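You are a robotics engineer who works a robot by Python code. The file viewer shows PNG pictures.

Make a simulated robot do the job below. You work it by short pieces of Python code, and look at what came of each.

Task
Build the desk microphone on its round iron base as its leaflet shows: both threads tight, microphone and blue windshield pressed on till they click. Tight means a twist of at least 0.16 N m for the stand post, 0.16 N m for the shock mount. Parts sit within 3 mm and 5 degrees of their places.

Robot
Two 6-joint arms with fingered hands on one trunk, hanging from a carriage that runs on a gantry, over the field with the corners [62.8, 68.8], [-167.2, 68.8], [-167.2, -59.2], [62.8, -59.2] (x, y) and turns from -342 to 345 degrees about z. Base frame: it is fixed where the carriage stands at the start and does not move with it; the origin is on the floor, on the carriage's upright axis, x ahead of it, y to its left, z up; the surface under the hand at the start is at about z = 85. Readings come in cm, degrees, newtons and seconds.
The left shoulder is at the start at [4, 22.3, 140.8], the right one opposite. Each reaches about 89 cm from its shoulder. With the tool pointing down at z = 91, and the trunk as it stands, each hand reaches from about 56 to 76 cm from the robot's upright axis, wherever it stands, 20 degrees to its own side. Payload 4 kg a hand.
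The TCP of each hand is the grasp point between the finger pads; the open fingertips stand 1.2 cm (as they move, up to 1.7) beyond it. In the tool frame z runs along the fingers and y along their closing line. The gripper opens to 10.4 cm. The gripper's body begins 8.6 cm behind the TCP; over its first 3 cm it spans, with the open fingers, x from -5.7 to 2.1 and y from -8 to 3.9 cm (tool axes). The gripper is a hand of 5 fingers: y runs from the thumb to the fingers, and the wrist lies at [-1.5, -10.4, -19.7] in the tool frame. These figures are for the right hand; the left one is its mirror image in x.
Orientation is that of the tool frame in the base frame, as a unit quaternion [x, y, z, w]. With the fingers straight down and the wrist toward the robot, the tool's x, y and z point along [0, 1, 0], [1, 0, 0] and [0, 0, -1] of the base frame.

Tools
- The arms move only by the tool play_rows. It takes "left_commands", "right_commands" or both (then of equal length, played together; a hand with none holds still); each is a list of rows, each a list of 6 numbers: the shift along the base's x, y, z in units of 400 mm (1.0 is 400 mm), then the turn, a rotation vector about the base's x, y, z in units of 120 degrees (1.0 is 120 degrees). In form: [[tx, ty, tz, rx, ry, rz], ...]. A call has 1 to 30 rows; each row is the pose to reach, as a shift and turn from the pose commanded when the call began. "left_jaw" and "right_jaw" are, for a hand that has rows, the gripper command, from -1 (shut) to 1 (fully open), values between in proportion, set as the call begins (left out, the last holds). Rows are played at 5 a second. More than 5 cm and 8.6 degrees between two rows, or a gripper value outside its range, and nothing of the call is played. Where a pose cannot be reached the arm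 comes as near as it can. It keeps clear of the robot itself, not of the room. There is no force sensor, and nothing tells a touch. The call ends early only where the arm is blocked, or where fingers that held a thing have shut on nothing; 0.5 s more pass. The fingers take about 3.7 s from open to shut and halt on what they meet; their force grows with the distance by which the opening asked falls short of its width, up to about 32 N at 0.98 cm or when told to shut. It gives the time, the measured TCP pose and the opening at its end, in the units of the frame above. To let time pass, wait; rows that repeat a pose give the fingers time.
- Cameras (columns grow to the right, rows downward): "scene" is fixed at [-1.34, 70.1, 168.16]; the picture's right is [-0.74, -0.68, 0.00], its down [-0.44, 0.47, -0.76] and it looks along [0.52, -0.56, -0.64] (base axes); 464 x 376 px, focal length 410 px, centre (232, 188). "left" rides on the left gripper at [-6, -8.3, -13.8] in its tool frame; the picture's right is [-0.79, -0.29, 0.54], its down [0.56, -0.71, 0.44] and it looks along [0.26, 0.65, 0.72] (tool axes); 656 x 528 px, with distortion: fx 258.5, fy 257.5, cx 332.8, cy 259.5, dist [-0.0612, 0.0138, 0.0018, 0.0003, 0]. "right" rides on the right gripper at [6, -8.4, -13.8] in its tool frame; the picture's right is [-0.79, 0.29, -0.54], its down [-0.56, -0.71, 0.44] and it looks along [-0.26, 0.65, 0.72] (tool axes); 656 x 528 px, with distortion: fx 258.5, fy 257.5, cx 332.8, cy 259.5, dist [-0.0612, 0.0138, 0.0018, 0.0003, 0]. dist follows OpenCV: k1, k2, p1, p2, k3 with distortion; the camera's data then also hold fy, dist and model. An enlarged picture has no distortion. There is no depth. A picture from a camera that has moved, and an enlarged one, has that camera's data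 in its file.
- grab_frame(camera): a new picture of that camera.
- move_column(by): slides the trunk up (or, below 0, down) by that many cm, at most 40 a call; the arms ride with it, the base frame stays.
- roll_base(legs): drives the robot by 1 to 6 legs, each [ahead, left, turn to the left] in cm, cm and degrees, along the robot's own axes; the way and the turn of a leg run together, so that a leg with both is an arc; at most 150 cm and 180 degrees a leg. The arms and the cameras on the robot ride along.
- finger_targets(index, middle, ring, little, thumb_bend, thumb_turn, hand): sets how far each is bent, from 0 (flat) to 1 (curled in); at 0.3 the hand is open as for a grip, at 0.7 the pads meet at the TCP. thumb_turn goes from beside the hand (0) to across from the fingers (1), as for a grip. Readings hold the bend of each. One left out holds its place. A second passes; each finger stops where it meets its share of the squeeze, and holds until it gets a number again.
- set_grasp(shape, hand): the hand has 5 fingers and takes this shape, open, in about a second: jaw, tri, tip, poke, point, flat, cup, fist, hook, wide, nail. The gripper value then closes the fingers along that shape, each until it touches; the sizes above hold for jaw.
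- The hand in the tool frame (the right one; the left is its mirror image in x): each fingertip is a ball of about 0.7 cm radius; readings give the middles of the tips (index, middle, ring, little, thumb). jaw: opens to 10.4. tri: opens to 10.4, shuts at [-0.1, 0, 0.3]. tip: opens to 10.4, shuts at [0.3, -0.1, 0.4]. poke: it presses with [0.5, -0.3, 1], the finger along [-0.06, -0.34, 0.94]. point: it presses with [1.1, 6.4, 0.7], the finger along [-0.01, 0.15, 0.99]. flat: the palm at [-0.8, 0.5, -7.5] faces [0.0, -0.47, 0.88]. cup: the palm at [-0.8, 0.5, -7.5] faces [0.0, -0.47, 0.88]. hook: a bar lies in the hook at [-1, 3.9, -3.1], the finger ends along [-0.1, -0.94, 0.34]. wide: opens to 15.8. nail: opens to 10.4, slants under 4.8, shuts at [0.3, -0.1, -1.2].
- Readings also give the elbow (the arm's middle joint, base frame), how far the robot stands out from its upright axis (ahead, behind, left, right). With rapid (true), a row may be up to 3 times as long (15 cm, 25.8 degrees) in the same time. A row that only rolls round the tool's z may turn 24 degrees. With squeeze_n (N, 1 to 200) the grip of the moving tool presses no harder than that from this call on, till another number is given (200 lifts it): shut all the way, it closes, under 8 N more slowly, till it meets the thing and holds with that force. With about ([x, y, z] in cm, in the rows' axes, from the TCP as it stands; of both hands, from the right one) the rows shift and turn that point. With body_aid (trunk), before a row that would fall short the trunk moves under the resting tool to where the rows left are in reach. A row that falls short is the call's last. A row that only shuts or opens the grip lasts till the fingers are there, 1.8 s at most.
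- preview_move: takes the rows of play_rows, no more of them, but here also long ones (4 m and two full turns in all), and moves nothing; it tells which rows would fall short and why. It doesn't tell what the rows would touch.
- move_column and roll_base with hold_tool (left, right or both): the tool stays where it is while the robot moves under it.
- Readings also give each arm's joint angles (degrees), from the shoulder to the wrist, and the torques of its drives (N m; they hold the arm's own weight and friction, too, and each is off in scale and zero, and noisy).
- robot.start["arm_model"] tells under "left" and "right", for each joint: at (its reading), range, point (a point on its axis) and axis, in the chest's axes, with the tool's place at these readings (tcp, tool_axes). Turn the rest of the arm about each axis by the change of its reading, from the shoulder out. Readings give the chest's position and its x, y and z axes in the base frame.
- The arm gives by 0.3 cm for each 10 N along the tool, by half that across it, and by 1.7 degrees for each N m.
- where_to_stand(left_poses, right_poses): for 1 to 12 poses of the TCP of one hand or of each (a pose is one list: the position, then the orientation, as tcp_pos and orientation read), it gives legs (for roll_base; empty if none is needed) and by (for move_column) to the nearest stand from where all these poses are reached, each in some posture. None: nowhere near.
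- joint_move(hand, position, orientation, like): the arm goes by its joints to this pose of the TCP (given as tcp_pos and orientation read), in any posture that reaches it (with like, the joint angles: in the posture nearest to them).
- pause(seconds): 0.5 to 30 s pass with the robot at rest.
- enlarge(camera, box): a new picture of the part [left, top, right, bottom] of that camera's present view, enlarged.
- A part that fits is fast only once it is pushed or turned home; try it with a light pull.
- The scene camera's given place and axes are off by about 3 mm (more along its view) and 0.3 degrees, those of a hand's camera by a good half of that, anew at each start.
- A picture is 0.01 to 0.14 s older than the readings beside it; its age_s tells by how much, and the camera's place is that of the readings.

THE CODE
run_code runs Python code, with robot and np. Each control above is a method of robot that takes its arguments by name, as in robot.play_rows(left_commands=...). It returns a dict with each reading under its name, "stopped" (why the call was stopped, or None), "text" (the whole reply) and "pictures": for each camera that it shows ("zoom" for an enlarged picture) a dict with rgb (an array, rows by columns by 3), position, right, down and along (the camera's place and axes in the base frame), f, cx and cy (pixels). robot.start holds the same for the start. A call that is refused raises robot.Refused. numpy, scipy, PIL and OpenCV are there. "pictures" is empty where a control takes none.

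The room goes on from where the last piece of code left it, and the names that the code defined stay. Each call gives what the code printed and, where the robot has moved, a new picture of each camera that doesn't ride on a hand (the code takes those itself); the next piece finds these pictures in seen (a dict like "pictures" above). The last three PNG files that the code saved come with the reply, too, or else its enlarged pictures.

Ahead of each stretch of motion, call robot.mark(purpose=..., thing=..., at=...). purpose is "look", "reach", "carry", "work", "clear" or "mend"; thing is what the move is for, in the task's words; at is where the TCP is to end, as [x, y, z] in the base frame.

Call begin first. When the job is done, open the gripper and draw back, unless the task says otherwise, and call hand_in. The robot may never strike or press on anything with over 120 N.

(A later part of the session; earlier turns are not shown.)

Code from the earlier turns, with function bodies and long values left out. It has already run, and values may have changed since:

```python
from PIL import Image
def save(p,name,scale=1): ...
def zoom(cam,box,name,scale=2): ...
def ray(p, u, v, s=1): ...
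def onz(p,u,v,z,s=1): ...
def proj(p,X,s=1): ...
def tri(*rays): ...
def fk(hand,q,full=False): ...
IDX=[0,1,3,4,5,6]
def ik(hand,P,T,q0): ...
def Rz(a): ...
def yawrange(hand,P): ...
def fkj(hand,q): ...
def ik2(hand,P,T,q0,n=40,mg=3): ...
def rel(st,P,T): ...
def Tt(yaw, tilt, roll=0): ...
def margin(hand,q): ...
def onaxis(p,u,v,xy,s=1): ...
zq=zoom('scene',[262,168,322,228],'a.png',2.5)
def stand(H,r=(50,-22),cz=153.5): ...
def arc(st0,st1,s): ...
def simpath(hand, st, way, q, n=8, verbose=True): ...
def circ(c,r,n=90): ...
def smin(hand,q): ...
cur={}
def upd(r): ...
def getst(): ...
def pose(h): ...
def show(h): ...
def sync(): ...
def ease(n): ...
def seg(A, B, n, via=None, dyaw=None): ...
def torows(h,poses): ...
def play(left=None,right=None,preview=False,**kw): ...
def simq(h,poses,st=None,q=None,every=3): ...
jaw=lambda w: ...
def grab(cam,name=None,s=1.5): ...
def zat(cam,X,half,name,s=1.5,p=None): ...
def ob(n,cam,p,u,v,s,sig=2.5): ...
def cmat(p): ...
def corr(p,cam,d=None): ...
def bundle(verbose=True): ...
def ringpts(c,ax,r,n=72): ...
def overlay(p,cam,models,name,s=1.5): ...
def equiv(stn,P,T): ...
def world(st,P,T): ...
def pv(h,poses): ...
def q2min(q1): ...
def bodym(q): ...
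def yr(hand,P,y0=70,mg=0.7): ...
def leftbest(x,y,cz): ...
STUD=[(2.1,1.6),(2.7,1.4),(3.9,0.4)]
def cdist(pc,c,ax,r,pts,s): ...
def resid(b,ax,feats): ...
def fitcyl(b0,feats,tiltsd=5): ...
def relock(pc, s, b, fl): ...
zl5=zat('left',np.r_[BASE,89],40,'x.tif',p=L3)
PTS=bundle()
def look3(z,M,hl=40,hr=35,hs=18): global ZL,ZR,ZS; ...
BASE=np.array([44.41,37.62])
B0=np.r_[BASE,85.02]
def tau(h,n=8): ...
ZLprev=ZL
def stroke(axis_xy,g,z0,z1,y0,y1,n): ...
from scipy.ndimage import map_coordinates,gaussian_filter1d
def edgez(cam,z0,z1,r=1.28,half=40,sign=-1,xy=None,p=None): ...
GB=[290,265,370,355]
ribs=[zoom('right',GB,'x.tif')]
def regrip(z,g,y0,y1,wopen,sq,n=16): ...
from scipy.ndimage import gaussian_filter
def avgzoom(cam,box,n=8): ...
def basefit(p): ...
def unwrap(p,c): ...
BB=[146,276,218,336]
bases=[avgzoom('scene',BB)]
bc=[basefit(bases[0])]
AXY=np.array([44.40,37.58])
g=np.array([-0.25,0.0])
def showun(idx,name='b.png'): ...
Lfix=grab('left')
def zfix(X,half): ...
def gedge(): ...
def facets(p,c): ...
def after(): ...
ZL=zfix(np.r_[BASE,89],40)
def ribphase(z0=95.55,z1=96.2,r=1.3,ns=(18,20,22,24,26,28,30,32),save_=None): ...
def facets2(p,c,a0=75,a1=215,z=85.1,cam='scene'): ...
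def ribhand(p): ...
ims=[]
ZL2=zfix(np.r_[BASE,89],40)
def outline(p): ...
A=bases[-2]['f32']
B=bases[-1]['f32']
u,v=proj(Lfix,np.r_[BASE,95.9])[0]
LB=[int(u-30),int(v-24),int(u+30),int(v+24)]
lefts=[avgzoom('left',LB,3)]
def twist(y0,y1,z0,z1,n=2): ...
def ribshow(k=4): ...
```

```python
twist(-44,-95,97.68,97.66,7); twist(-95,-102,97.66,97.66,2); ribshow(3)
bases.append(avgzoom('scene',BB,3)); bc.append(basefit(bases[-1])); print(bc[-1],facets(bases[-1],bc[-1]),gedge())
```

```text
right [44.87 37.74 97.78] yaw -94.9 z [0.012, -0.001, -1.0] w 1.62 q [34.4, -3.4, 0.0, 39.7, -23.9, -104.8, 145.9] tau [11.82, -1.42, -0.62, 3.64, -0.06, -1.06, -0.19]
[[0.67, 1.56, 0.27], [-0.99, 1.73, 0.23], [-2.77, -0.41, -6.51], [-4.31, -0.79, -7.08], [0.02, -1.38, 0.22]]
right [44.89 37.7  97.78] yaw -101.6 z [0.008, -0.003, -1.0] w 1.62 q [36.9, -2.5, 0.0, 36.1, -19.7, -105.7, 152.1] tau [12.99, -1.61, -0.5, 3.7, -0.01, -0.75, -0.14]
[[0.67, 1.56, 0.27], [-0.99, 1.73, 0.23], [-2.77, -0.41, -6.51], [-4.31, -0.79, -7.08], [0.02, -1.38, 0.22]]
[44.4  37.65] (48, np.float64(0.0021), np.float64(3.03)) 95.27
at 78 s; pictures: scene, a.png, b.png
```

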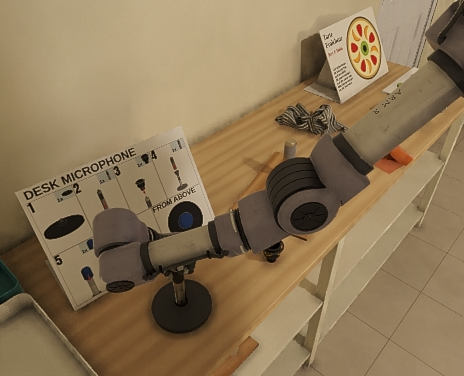

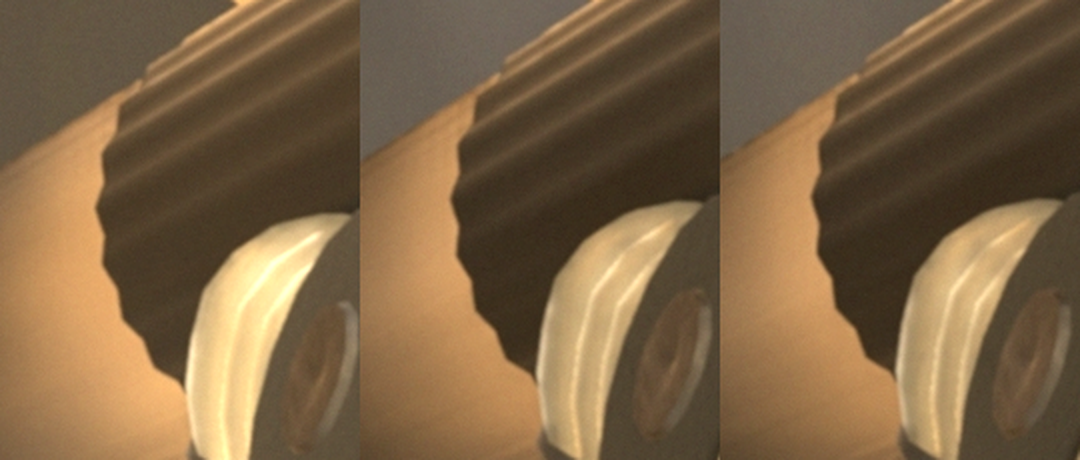

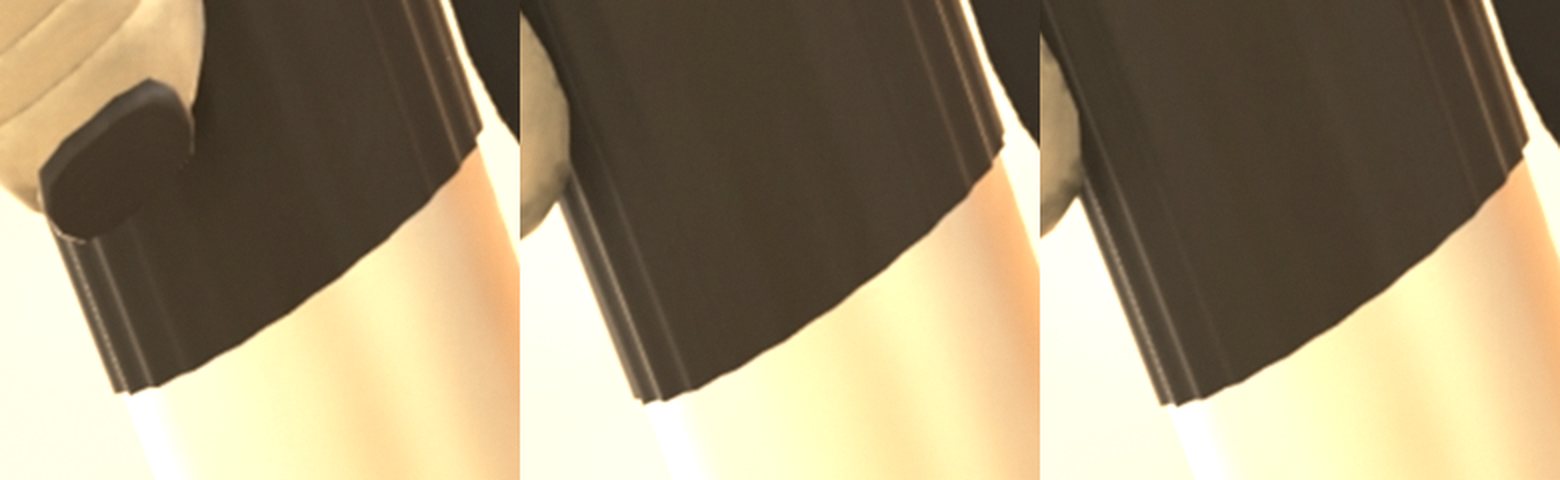

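```python
print([gedge() for _ in range(3)])
ZL3=zfix(np.r_[BASE,88],18)
overlay(ZL3,'left',[(np.r_[BASE,87.72],[0,0,1],[(0,1.22)]),(B0,[0,0,1],STUD[:2])],'a.png')
ZS=zat('scene',np.r_[BASE,88],14,'x.tif',2);overlay(ZS,'scene',[(np.r_[BASE,87.72],[0,0,1],[(0,1.22)]),(B0,[0,0,1],STUD[:2])],'b.png',2)
```

```text
[95.27, 95.27, 95.27]
at 78 s; pictures: a.png, b.png
```

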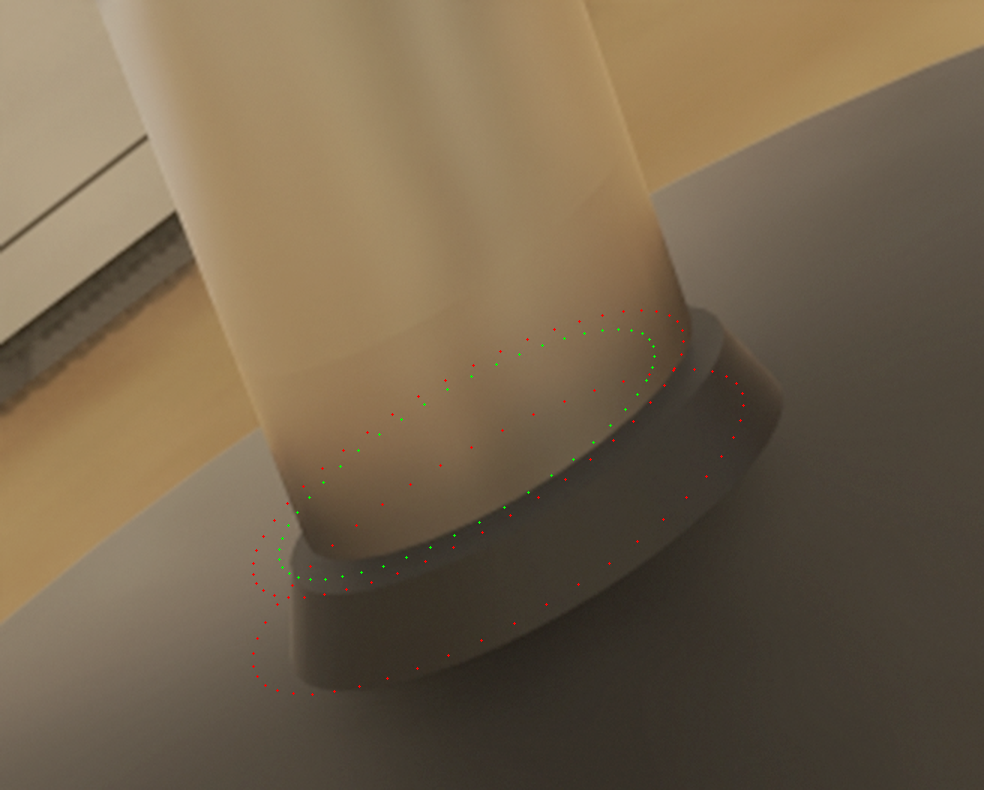

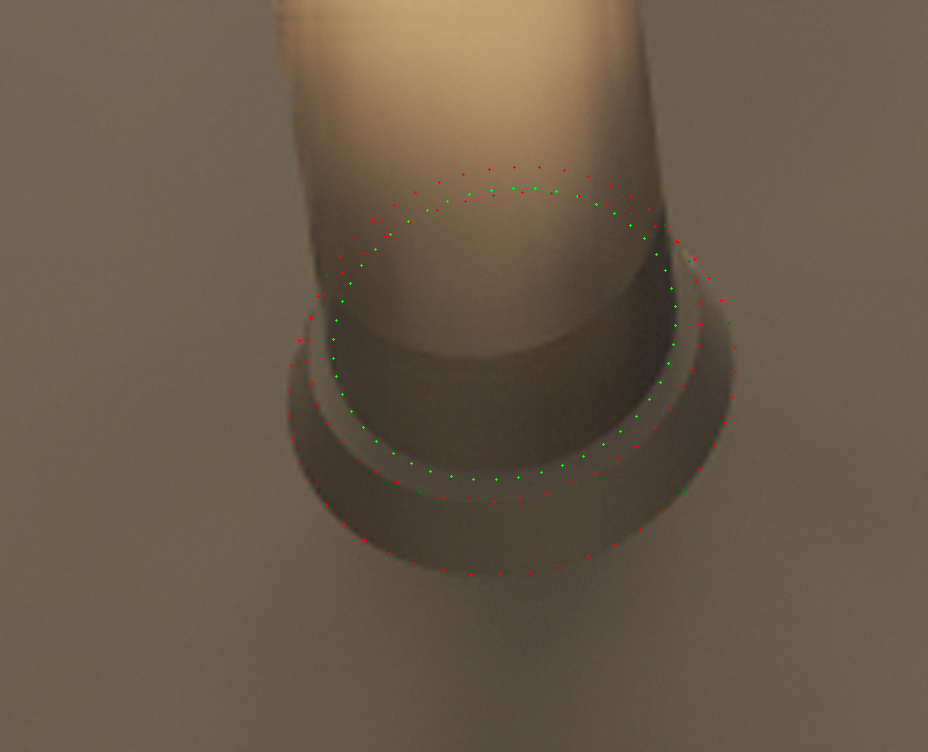

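```python
robot.mark(purpose='work',thing='stand post',at=[44.4,37.6,97.6])
regrip(97.95,g,-102,138,4.2,32,n=14)
show('right');print(cur['right_fingertips']); ribs.append(zoom('right',GB,'x.tif')); lefts.append(avgzoom('left',LB,3))
twist(138,78,97.8,97.65,7); twist(78,71,97.65,97.65,2); ribshow(3)
bases.append(avgzoom('scene',BB,3)); bc.append(basefit(bases[-1])); print(bc[-1],facets(bases[-1],bc[-1]),gedge())
```

```text
right [44.27 37.54 97.81] yaw 137.9 z [-0.001, -0.003, -1.0] w 1.62 q [22.4, 17.8, 0.0, 66.7, 53.2, -94.3, -95.4] tau [13.81, 5.73, -0.43, 5.45, -0.23, -0.13, -0.17]
[[0.71, 1.15, 0.38], [-0.99, 1.44, 0.39], [-2.67, -0.7, -5.98], [-4.28, -1.01, -6.53], [-0.02, -1.94, 0.12]]
right [44.28 37.87 97.89] yaw 78.0 z [0.002, 0.004, -1.0] w 1.41 q [2.2, 16.1, 0.0, 91.7, 35.8, -61.7, -34.0] tau [6.68, 4.5, -0.27, 5.6, -0.53, 0.26, -0.1]
[[0.66, 1.21, 0.38], [-0.99, 1.44, 0.39], [-2.68, -0.48, -6.57], [-4.34, -0.76, -7.04], [-0.08, -1.77, 0.27]]
right [44.31 37.91 97.89] yaw 71.1 z [-0.002, 0.002, -1.0] w 1.41 q [1.3, 14.5, 0.0, 92.5, 30.3, -59.8, -26.4] tau [6.97, 3.68, -0.15, 5.01, -0.69, 0.04, -0.06]
[[0.66, 1.21, 0.38], [-0.99, 1.44, 0.39], [-2.68, -0.48, -6.57], [-4.34, -0.76, -7.04], [-0.08, -1.77, 0.27]]
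[44.4  37.65] (48, np.float64(0.0022), np.float64(3.0)) 95.315
at 87 s; pictures: scene, a.png, b.png
```

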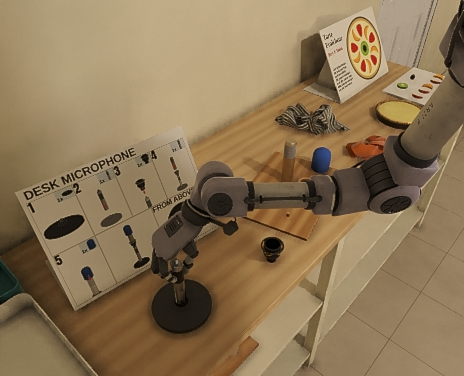

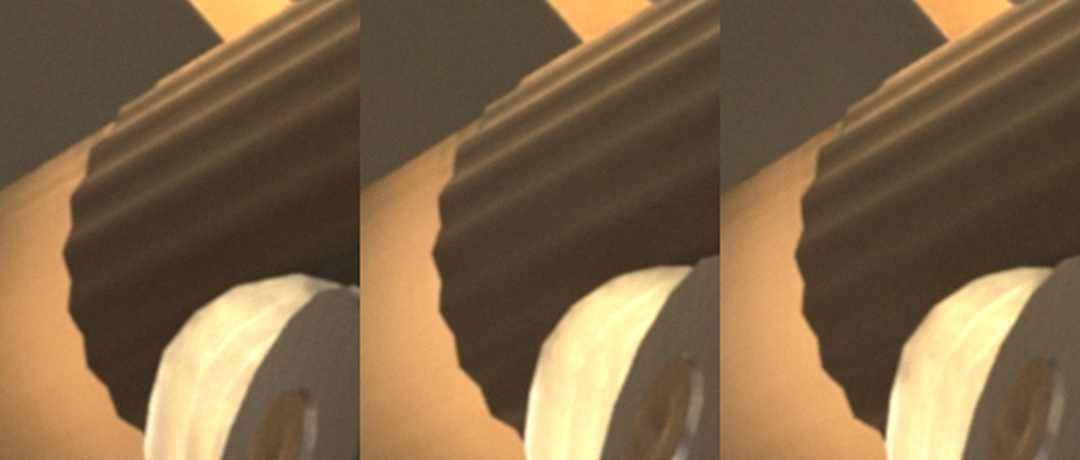

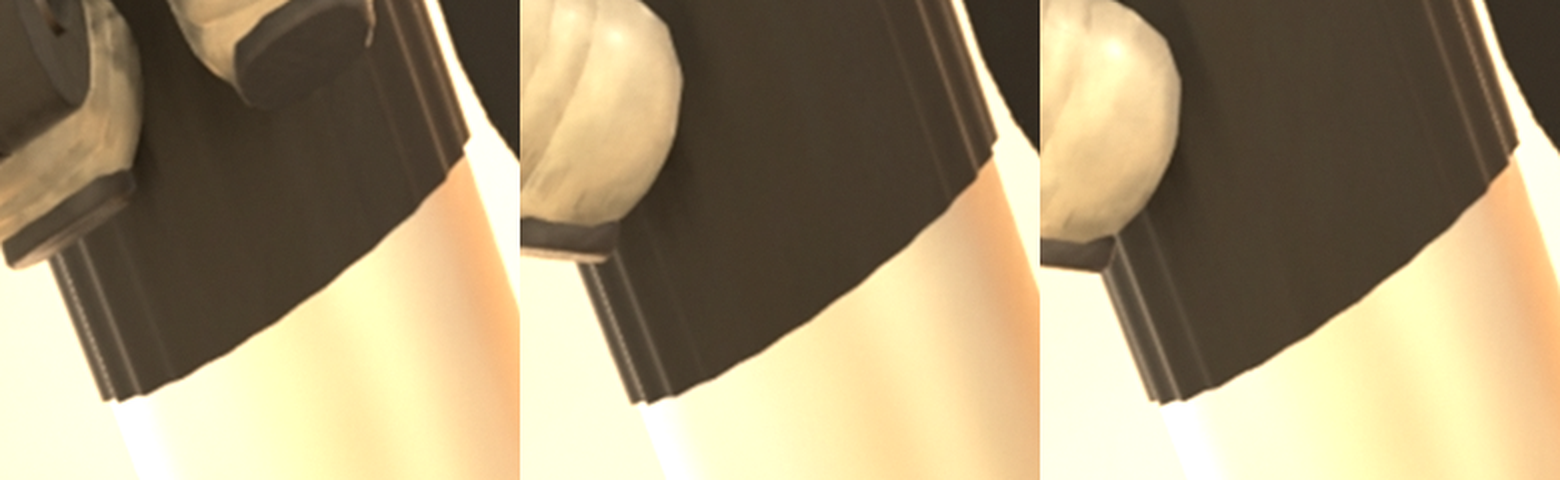

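```python
twist(71,-8,97.65,97.62,8); ribshow(3)
bases.append(avgzoom('scene',BB,3)); bc.append(basefit(bases[-1])); print(bc[-1],facets(bases[-1],bc[-1]),gedge())
def bdiff(i=-2,j=-1):
    A=bases[i]['f32'];B=bases[j]['f32']
    Image.fromarray(np.clip(128+(B*A[300:].mean()/B[300:].mean()-A)*5,0,255).astype(np.uint8)).resize((696,564)).save('c.png')
bdiff()
```

```text
right [44.66 37.91 97.81] yaw -8.0 z [0.006, 0.005, -1.0] w 1.4 q [5.2, -4.5, 0.0, 80.2, -37.8, -66.5, 65.3] tau [7.17, -3.14, -1.01, 5.46, -0.5, -0.26, -0.09]
[[0.72, 1.18, 0.4], [-0.99, 1.44, 0.39], [-2.68, -0.48, -6.57], [-4.34, -0.76, -7.04], [0.06, -1.77, 0.2]]
[44.39 37.65] (24, np.float64(0.0108), np.float64(4.29)) 95.235
at 89 s; pictures: scene, a.png, b.png, c.png
```

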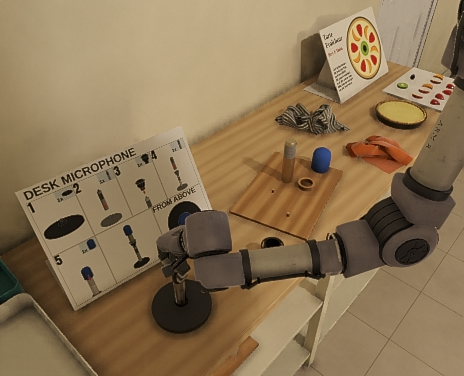

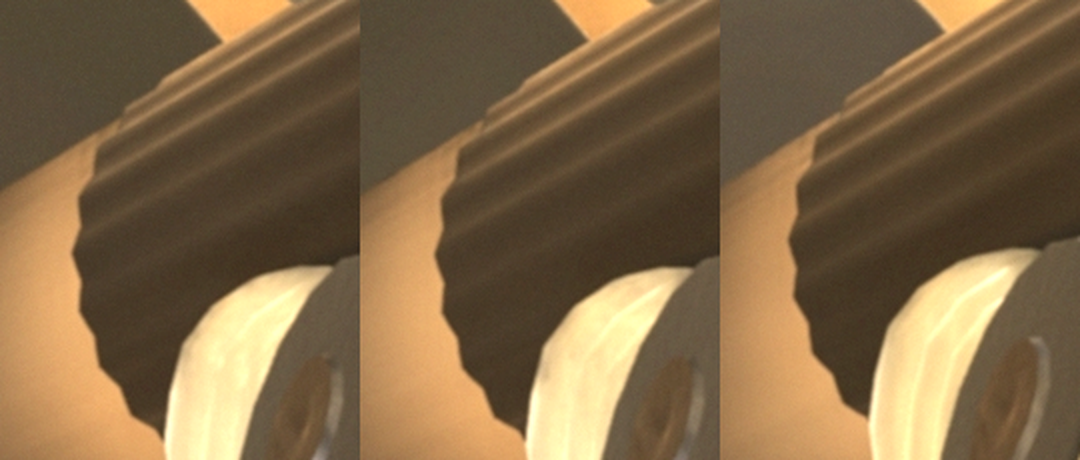

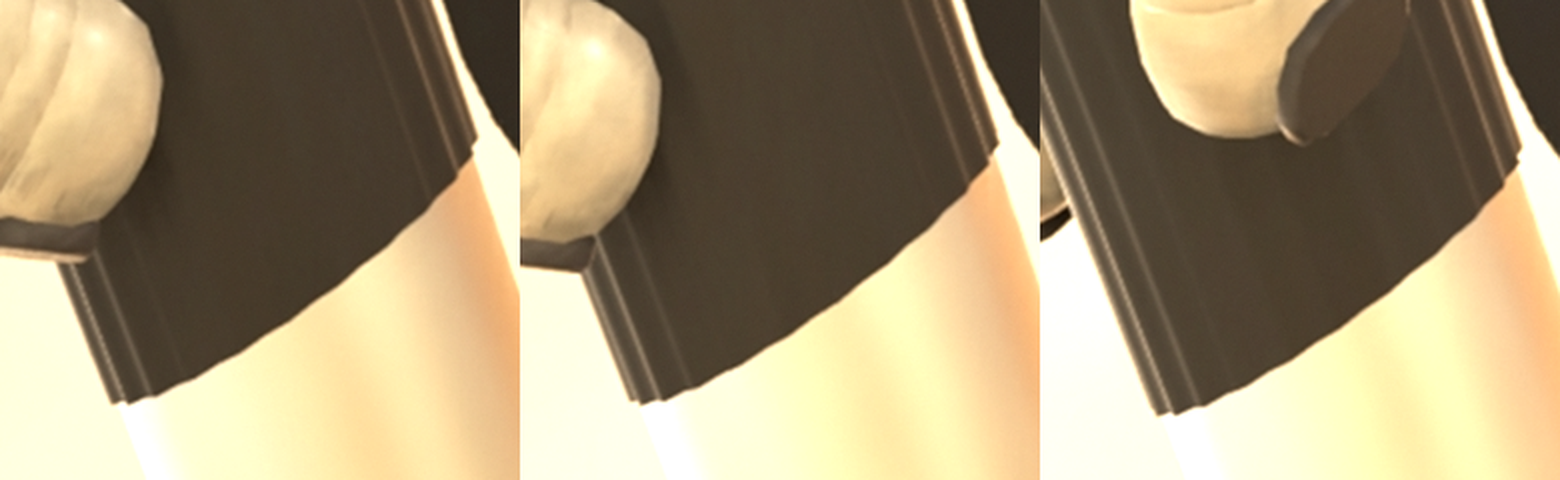

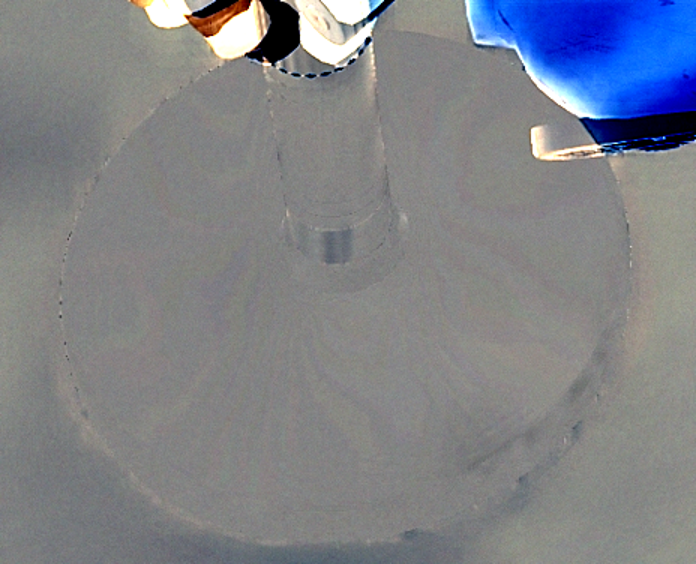

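```python
def facets3(p,c,a0=-12,a1=60):
    pc=corr(p,'scene'); gr=p['f32'].mean(2); aa=np.radians(np.arange(a0,a1,0.25)); out=[]
    for a in aa:
        rr=np.arange(6.6,7.4,0.001); X=np.c_[c[0]+rr*np.cos(a),c[1]+rr*np.sin(a),np.full(len(rr),86.1)]
        uv=proj(pc,X); d=gaussian_filter1d(map_coordinates(gr,[uv[:,1],uv[:,0]],order=1),40,order=1); out.append(rr[np.argmax(d)])
    out=np.array(out); m=out.mean(); out-=gaussian_filter1d(out,24)
    sp=np.mean(out*np.exp(48j*aa)); return round(float(m),3),round(float(abs(sp)),4),round(float(np.degrees(np.angle(sp))/48),2)
for p in bases: print(facets3(p,np.array([44.4,37.65])))
def ribscene(p,z=95.4):
    pc=corr(p,'scene'); gr=p['f32'].mean(2); aa=np.radians(np.arange(95,195,0.5)); out=[]
    for a in aa:
        zz=np.arange(z-0.7,z+0.7,0.002); X=np.c_[np.tile([44.4,37.65]+1.28*np.array([np.cos(a),np.sin(a)]),(len(zz),1)),zz]
        uv=proj(pc,X); d=gaussian_filter1d(map_coordinates(gr,[uv[:,1],uv[:,0]],order=1),20,order=1); out.append(zz[np.argmin(d)])
    out=np.array(out); m=np.median(out); out-=gaussian_filter1d(out,24)
    sp={n:np.mean(out*np.hanning(len(aa))*np.exp(1j*n*aa)) for n in range(16,33)}; n=max(sp,key=lambda k:abs(sp[k]))
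    return round(float(m),3),n,round(float(abs(sp[n])),4),round(float(np.degrees(np.angle(sp[24]))/24),2)
for p in bases: print(ribscene(p))
bdiff(-3,-2)
```

```text
(6.938, 0.0025, 2.17)
(6.936, 0.0025, 2.24)
(6.935, 0.0026, 2.19)
(6.934, 0.0026, 1.68)
(6.934, 0.0024, 2.21)
(6.933, 0.0024, 2.27)
(6.932, 0.0022, 2.06)
(95.658, 24, 0.0064, 0.32)
(95.544, 24, 0.0069, 1.12)
(95.428, 24, 0.0071, -0.13)
(95.431, 31, 0.027, -0.26)
(95.386, 24, 0.0075, 5.23)
(95.362, 24, 0.0068, -0.16)
(95.336, 23, 0.0099, -5.75)
at 89 s; pictures: c.png
```

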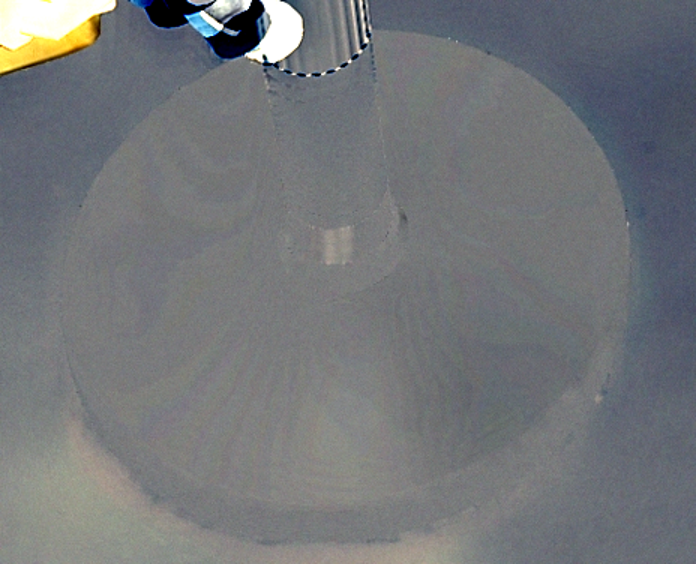

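```python
twist(-8,-27,97.62,97.6,4); ribshow(3)
bases.append(avgzoom('scene',BB,3)); print(facets3(bases[-1],np.array([44.4,37.65]),0,60),facets3(bases[-2],np.array([44.4,37.65]),0,60),facets2(bases[-1],BASE),facets2(bases[-2],BASE))
bdiff()
```

```text
right [44.83 37.86 97.83] yaw -26.9 z [0.007, 0.004, -1.0] w 1.4 q [10.3, -6.1, 0.0, 73.0, -43.2, -76.4, 83.5] tau [8.81, -2.99, -0.29, 5.39, -0.35, -0.44, -0.15]
[[0.72, 1.18, 0.4], [-0.99, 1.44, 0.39], [-2.68, -0.48, -6.57], [-4.34, -0.76, -7.04], [0.06, -1.77, 0.2]]
(6.926, 0.0021, 1.97) (6.928, 0.0022, 1.97) ([44.419, 37.602], 0.0026, 0.73) ([44.424, 37.594], 0.004, -1.14)
at 91 s; pictures: scene, a.png, b.png, c.png
```

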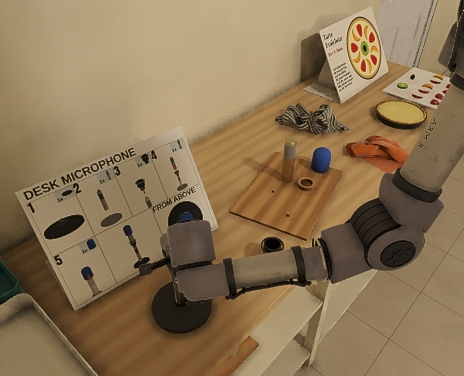

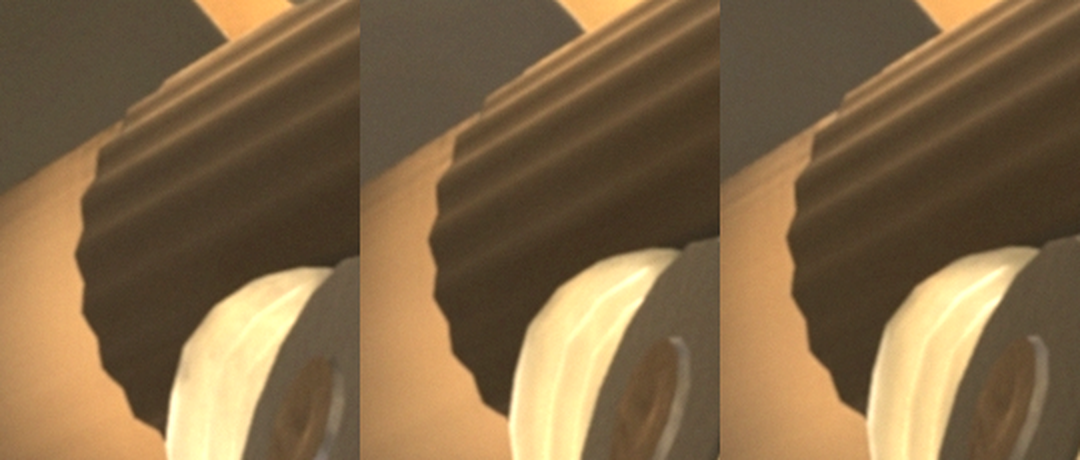

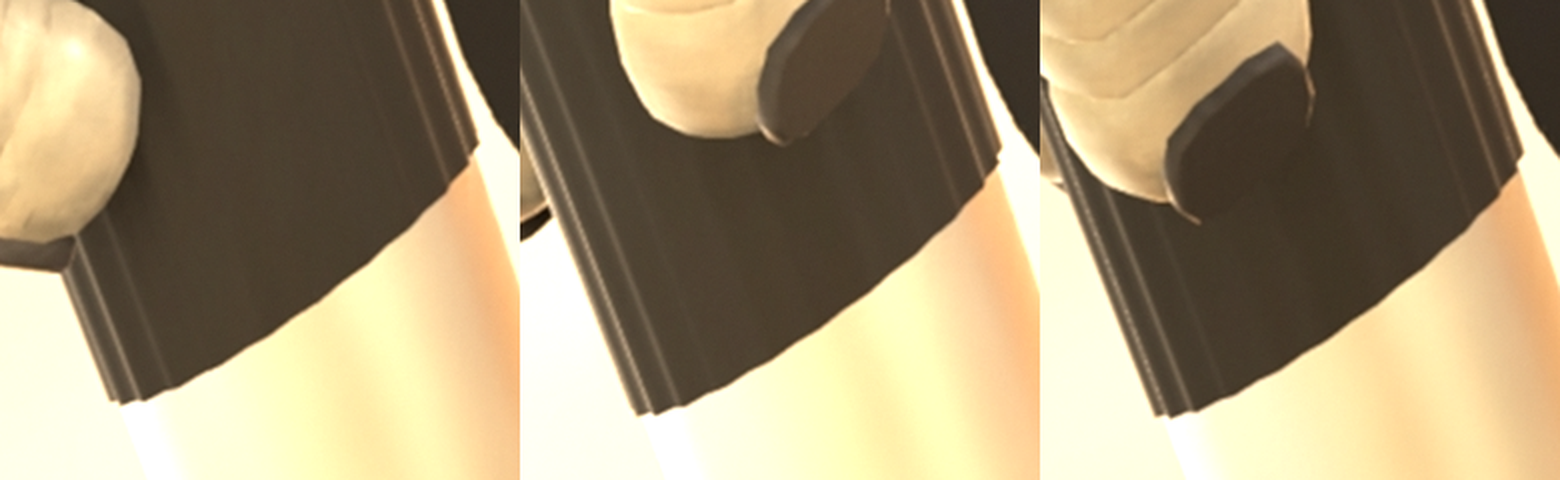

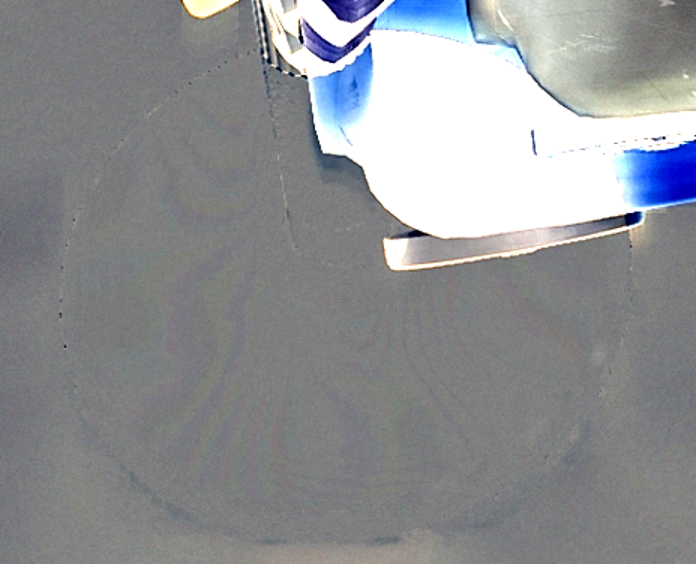

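```python
twist(-27,-105,97.6,97.56,8); ribshow(3)
C0=np.array([44.4,37.65])
bases.append(avgzoom('scene',BB,3)); print(basefit(bases[-1]),facets3(bases[-1],C0),ribscene(bases[-1]))
bdiff(4,-1)
```

```text
right [44.93 37.42 97.76] yaw -104.6 z [0.01, -0.003, -1.0] w 1.34 q [37.6, -2.0, 0.0, 34.8, -17.8, -105.9, 154.7] tau [14.92, -2.68, -0.74, 4.44, 0.31, -0.04, -0.11]
[[0.72, 1.18, 0.4], [-0.99, 1.44, 0.39], [-2.68, -0.48, -6.57], [-4.34, -0.76, -7.04], [-0.12, -1.85, 0.18]]
[44.39 37.65] (6.931, 0.002, 2.01) (95.277, 24, 0.007, 4.47)
at 93 s; pictures: scene, a.png, b.png, c.png
```

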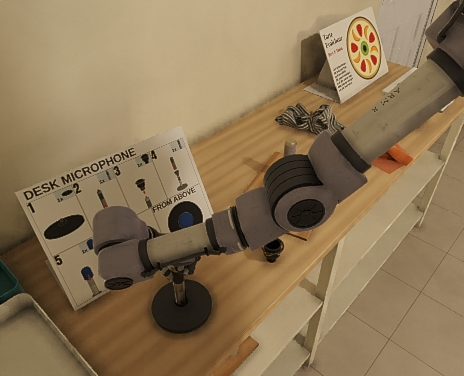

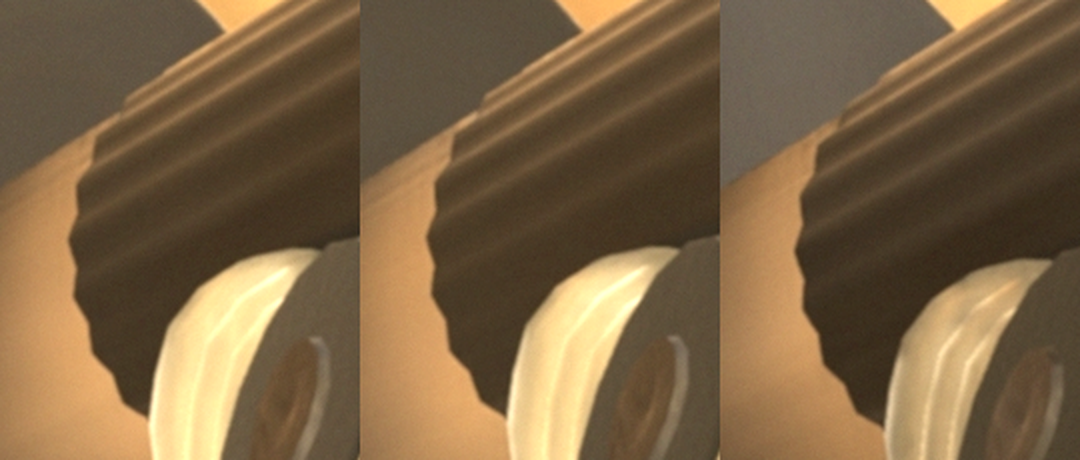

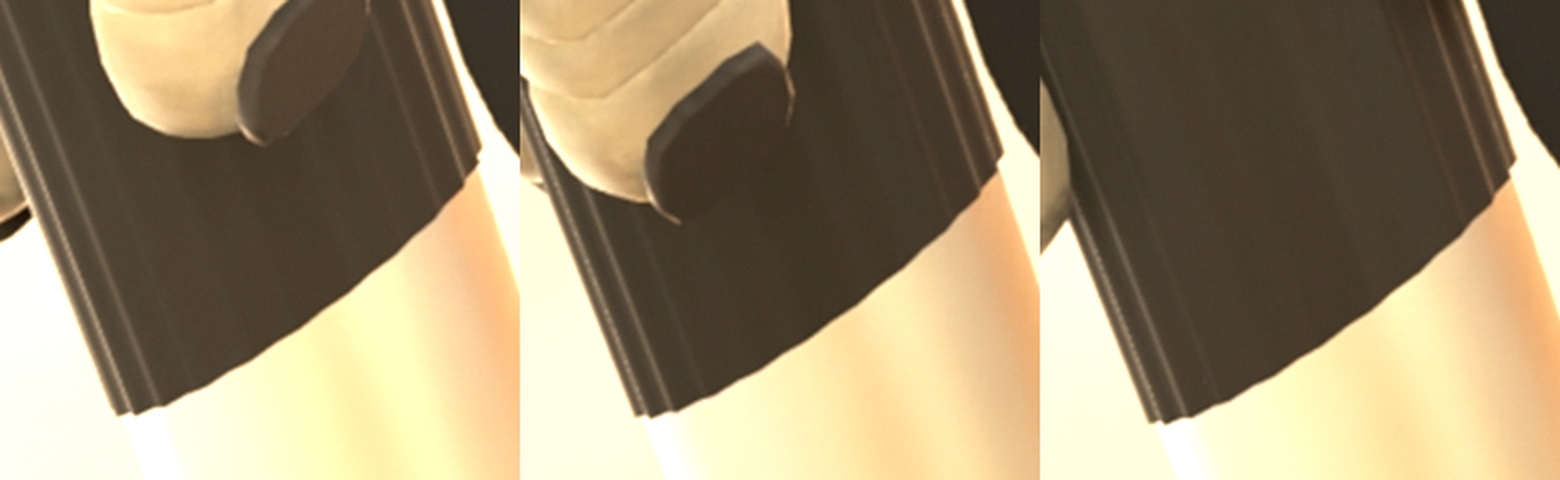

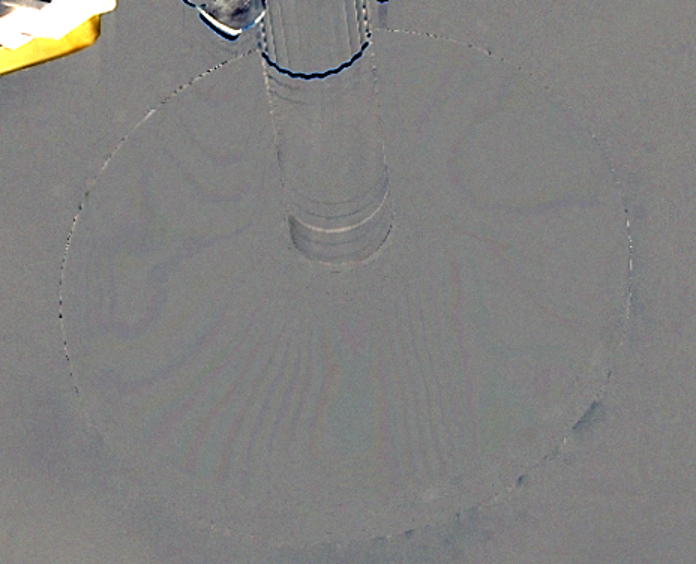

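```python
ZL3=zat('left',np.r_[BASE,88],18,'x.tif')
overlay(ZL3,'left',[],'a.png')
ZS=zat('scene',np.r_[BASE,88],14,'x.tif',2);overlay(ZS,'scene',[(np.r_[C0,87.72],[0,0,1],[(0,1.22)]),(np.r_[C0,85.02],[0,0,1],STUD[:2])],'b.png',2)
zq['f32']=zq['rgb'].astype(float)
pc=corr(zq,'scene'); print('on board: grip edge',edgez('scene',92.8,94.2,xy=np.array([43.76,-2.57]),p=zq),'board top',PTS['c3'][2],PTS['c4'][2])
```

```text
on board: grip edge 93.365 board top 85.80089531677284 85.75755210660864
at 93 s; pictures: a.png, b.png
```

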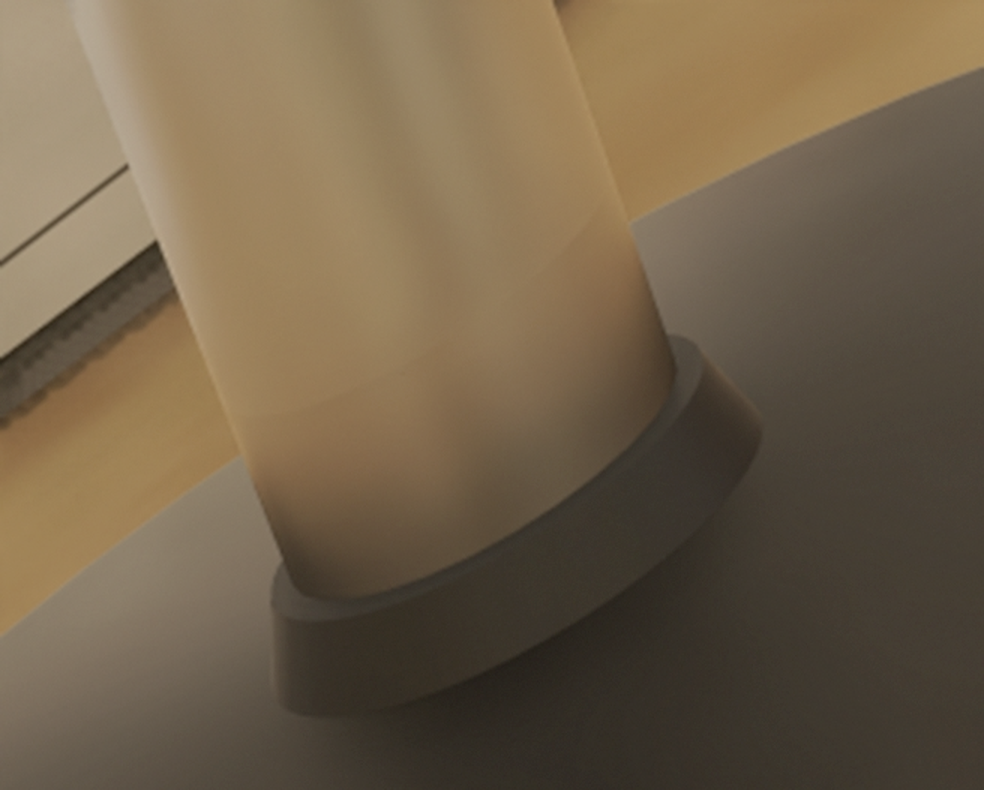

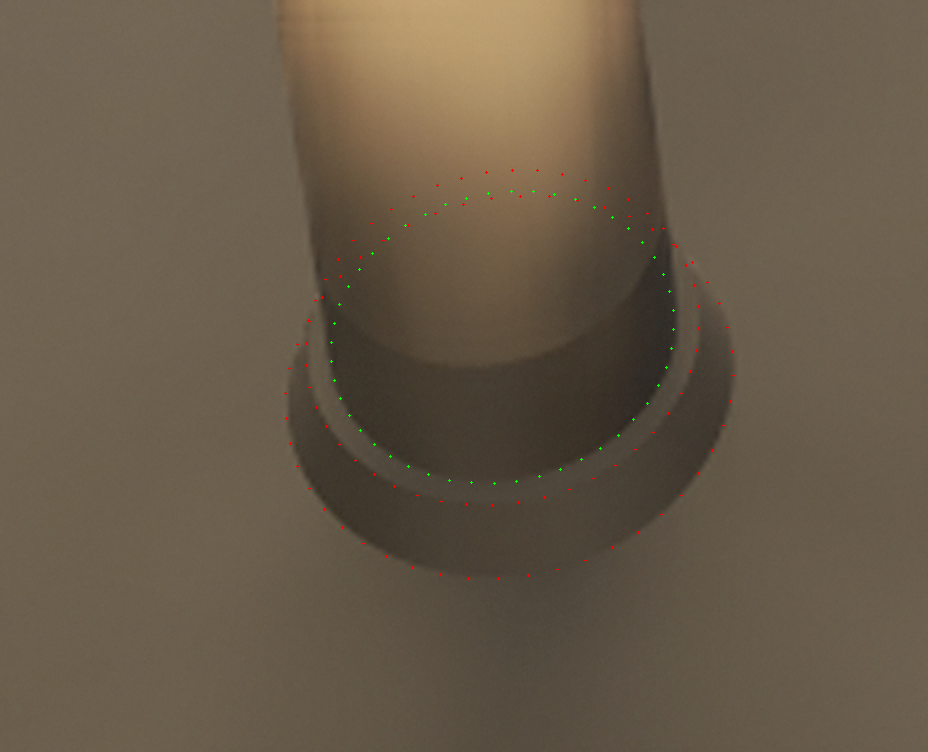

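```python
robot.mark(purpose='work',thing='stand post',at=[44.4,37.6,97.5])
AXY=np.array([44.37,37.58]); g=np.array([-0.15,0.0])
regrip(97.85,g,-105,100,4.2,32,n=12)
show('right');print(cur['right_fingertips']); ribs.append(zoom('right',GB,'x.tif')); lefts.append(avgzoom('left',LB,3))
def bstat():
    bases.append(avgzoom('scene',BB,3)); c=basefit(bases[-1]); print(c,facets3(bases[-1],c),ribscene(bases[-1]))
bstat()
twist(100,66,97.65,97.5,6); bstat(); ribshow(3); bdiff()
```

```text
right [44.14 37.68 97.66] yaw 100.0 z [-0.002, -0.004, -1.0] w 1.82 q [8.2, 19.4, 0.0, 85.0, 49.7, -72.3, -57.5] tau [10.45, 5.85, -0.47, 6.95, -0.24, 0.58, -0.11]
[[0.79, 1.2, 0.35], [-0.94, 1.43, 0.26], [-2.61, -0.74, -5.96], [-4.15, -0.98, -6.46], [-0.04, -1.74, 0.23]]
[44.39 37.65] (6.939, 0.0029, 2.6) (95.287, 25, 0.0066, 4.56)
right [44.11 37.99 97.67] yaw 66.6 z [-0.001, 0.006, -1.0] w 1.32 q [0.4, 13.1, 0.0, 93.1, 25.9, -58.2, -21.2] tau [8.66, 6.66, -0.84, 5.95, -1.99, 1.35, -0.21]
[[0.61, 1.01, 0.3], [-0.94, 1.43, 0.26], [-2.67, -0.4, -6.61], [-4.25, -0.65, -7.09], [-0.35, -1.69, 0.18]]
[44.39 37.65] (6.938, 0.0025, 2.06) (95.295, 24, 0.0064, 5.87)
at 101 s; pictures: scene, a.png, b.png, c.png
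```

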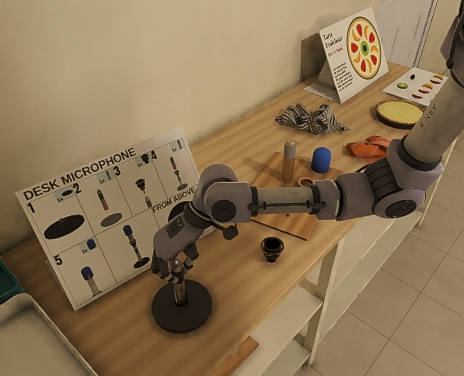

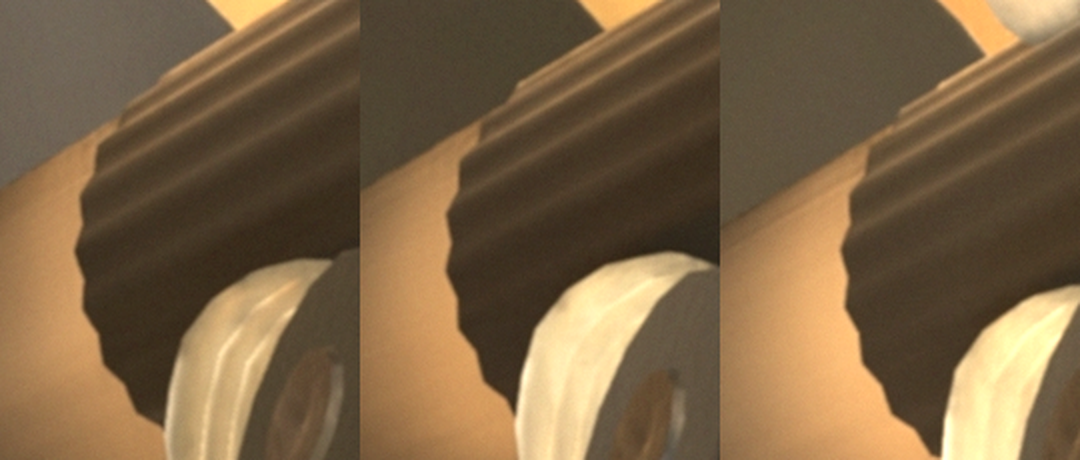

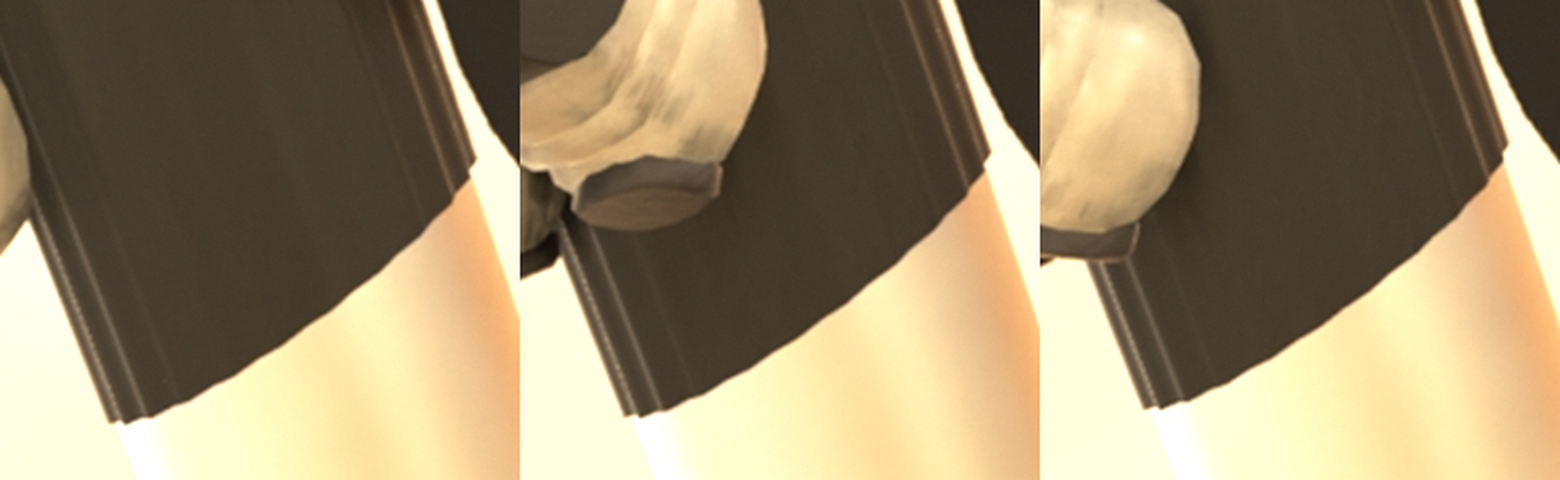

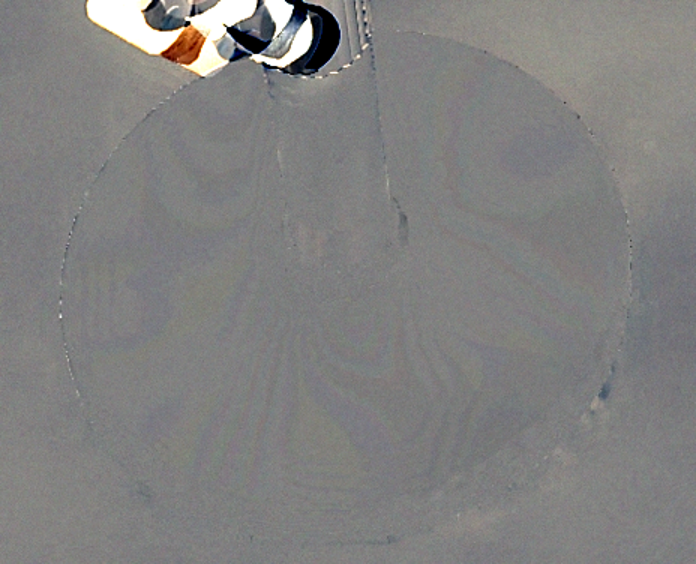

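```python
def wrench(q,dt):
    J=fkj('right',np.array(q))[3].copy(); J[:3]/=100; sg=np.array([.45,.45,.4,.15,.12,.06])
    A=J.T/sg[:,None]; pri=np.diag(1/np.array([20,20,20,.15,.15,2])); C=np.linalg.inv(A.T@A+pri@pri)
    w=C@A.T@(np.array(dt)[IDX]/sg); R=Rz(getst()[2]); return np.r_[R@w[:3],R@w[3:]],np.sqrt(np.diag(C))
ref=np.array([6.8,3.7,0,5.3,-0.65,0.12,-0.08])
print(wrench(cur['right_joint angles'],np.array(cur['right_joint torques'])-ref))
twist(66,58,97.5,97.5,3); bstat(); ribshow(3); bdiff()
print(wrench(cur['right_joint angles'],np.array(cur['right_joint torques'])-ref))
```

```text
(array([ 7.39, -0.24, -0.7 ,  0.05, -0.12, -0.18]), array([1.18, 0.71, 1.32, 0.14, 0.14, 0.11]))
right [44.23 38.45 97.61] yaw 58.3 z [0.001, 0.012, -1.0] w 1.01 q [-0.3, 10.5, 0.0, 93.2, 18.0, -55.8, -11.8] tau [5.07, 8.18, -0.44, 5.46, -2.64, -0.17, -0.32]
[[0.58, 0.58, 0.2], [-1.0, 1.25, 0.22], [-2.67, -0.4, -6.61], [-4.25, -0.65, -7.09], [0.86, -0.01, -0.2]]
[44.42 37.63] (6.939, 0.0034, 1.72) (95.51, 24, 0.0072, 1.6)
(array([ 2.65, -9.06,  3.56,  0.04, -0.15, -0.15]), array([1.23, 0.73, 1.35, 0.14, 0.14, 0.12]))
at 102 s; pictures: scene, a.png, b.png, c.png
```

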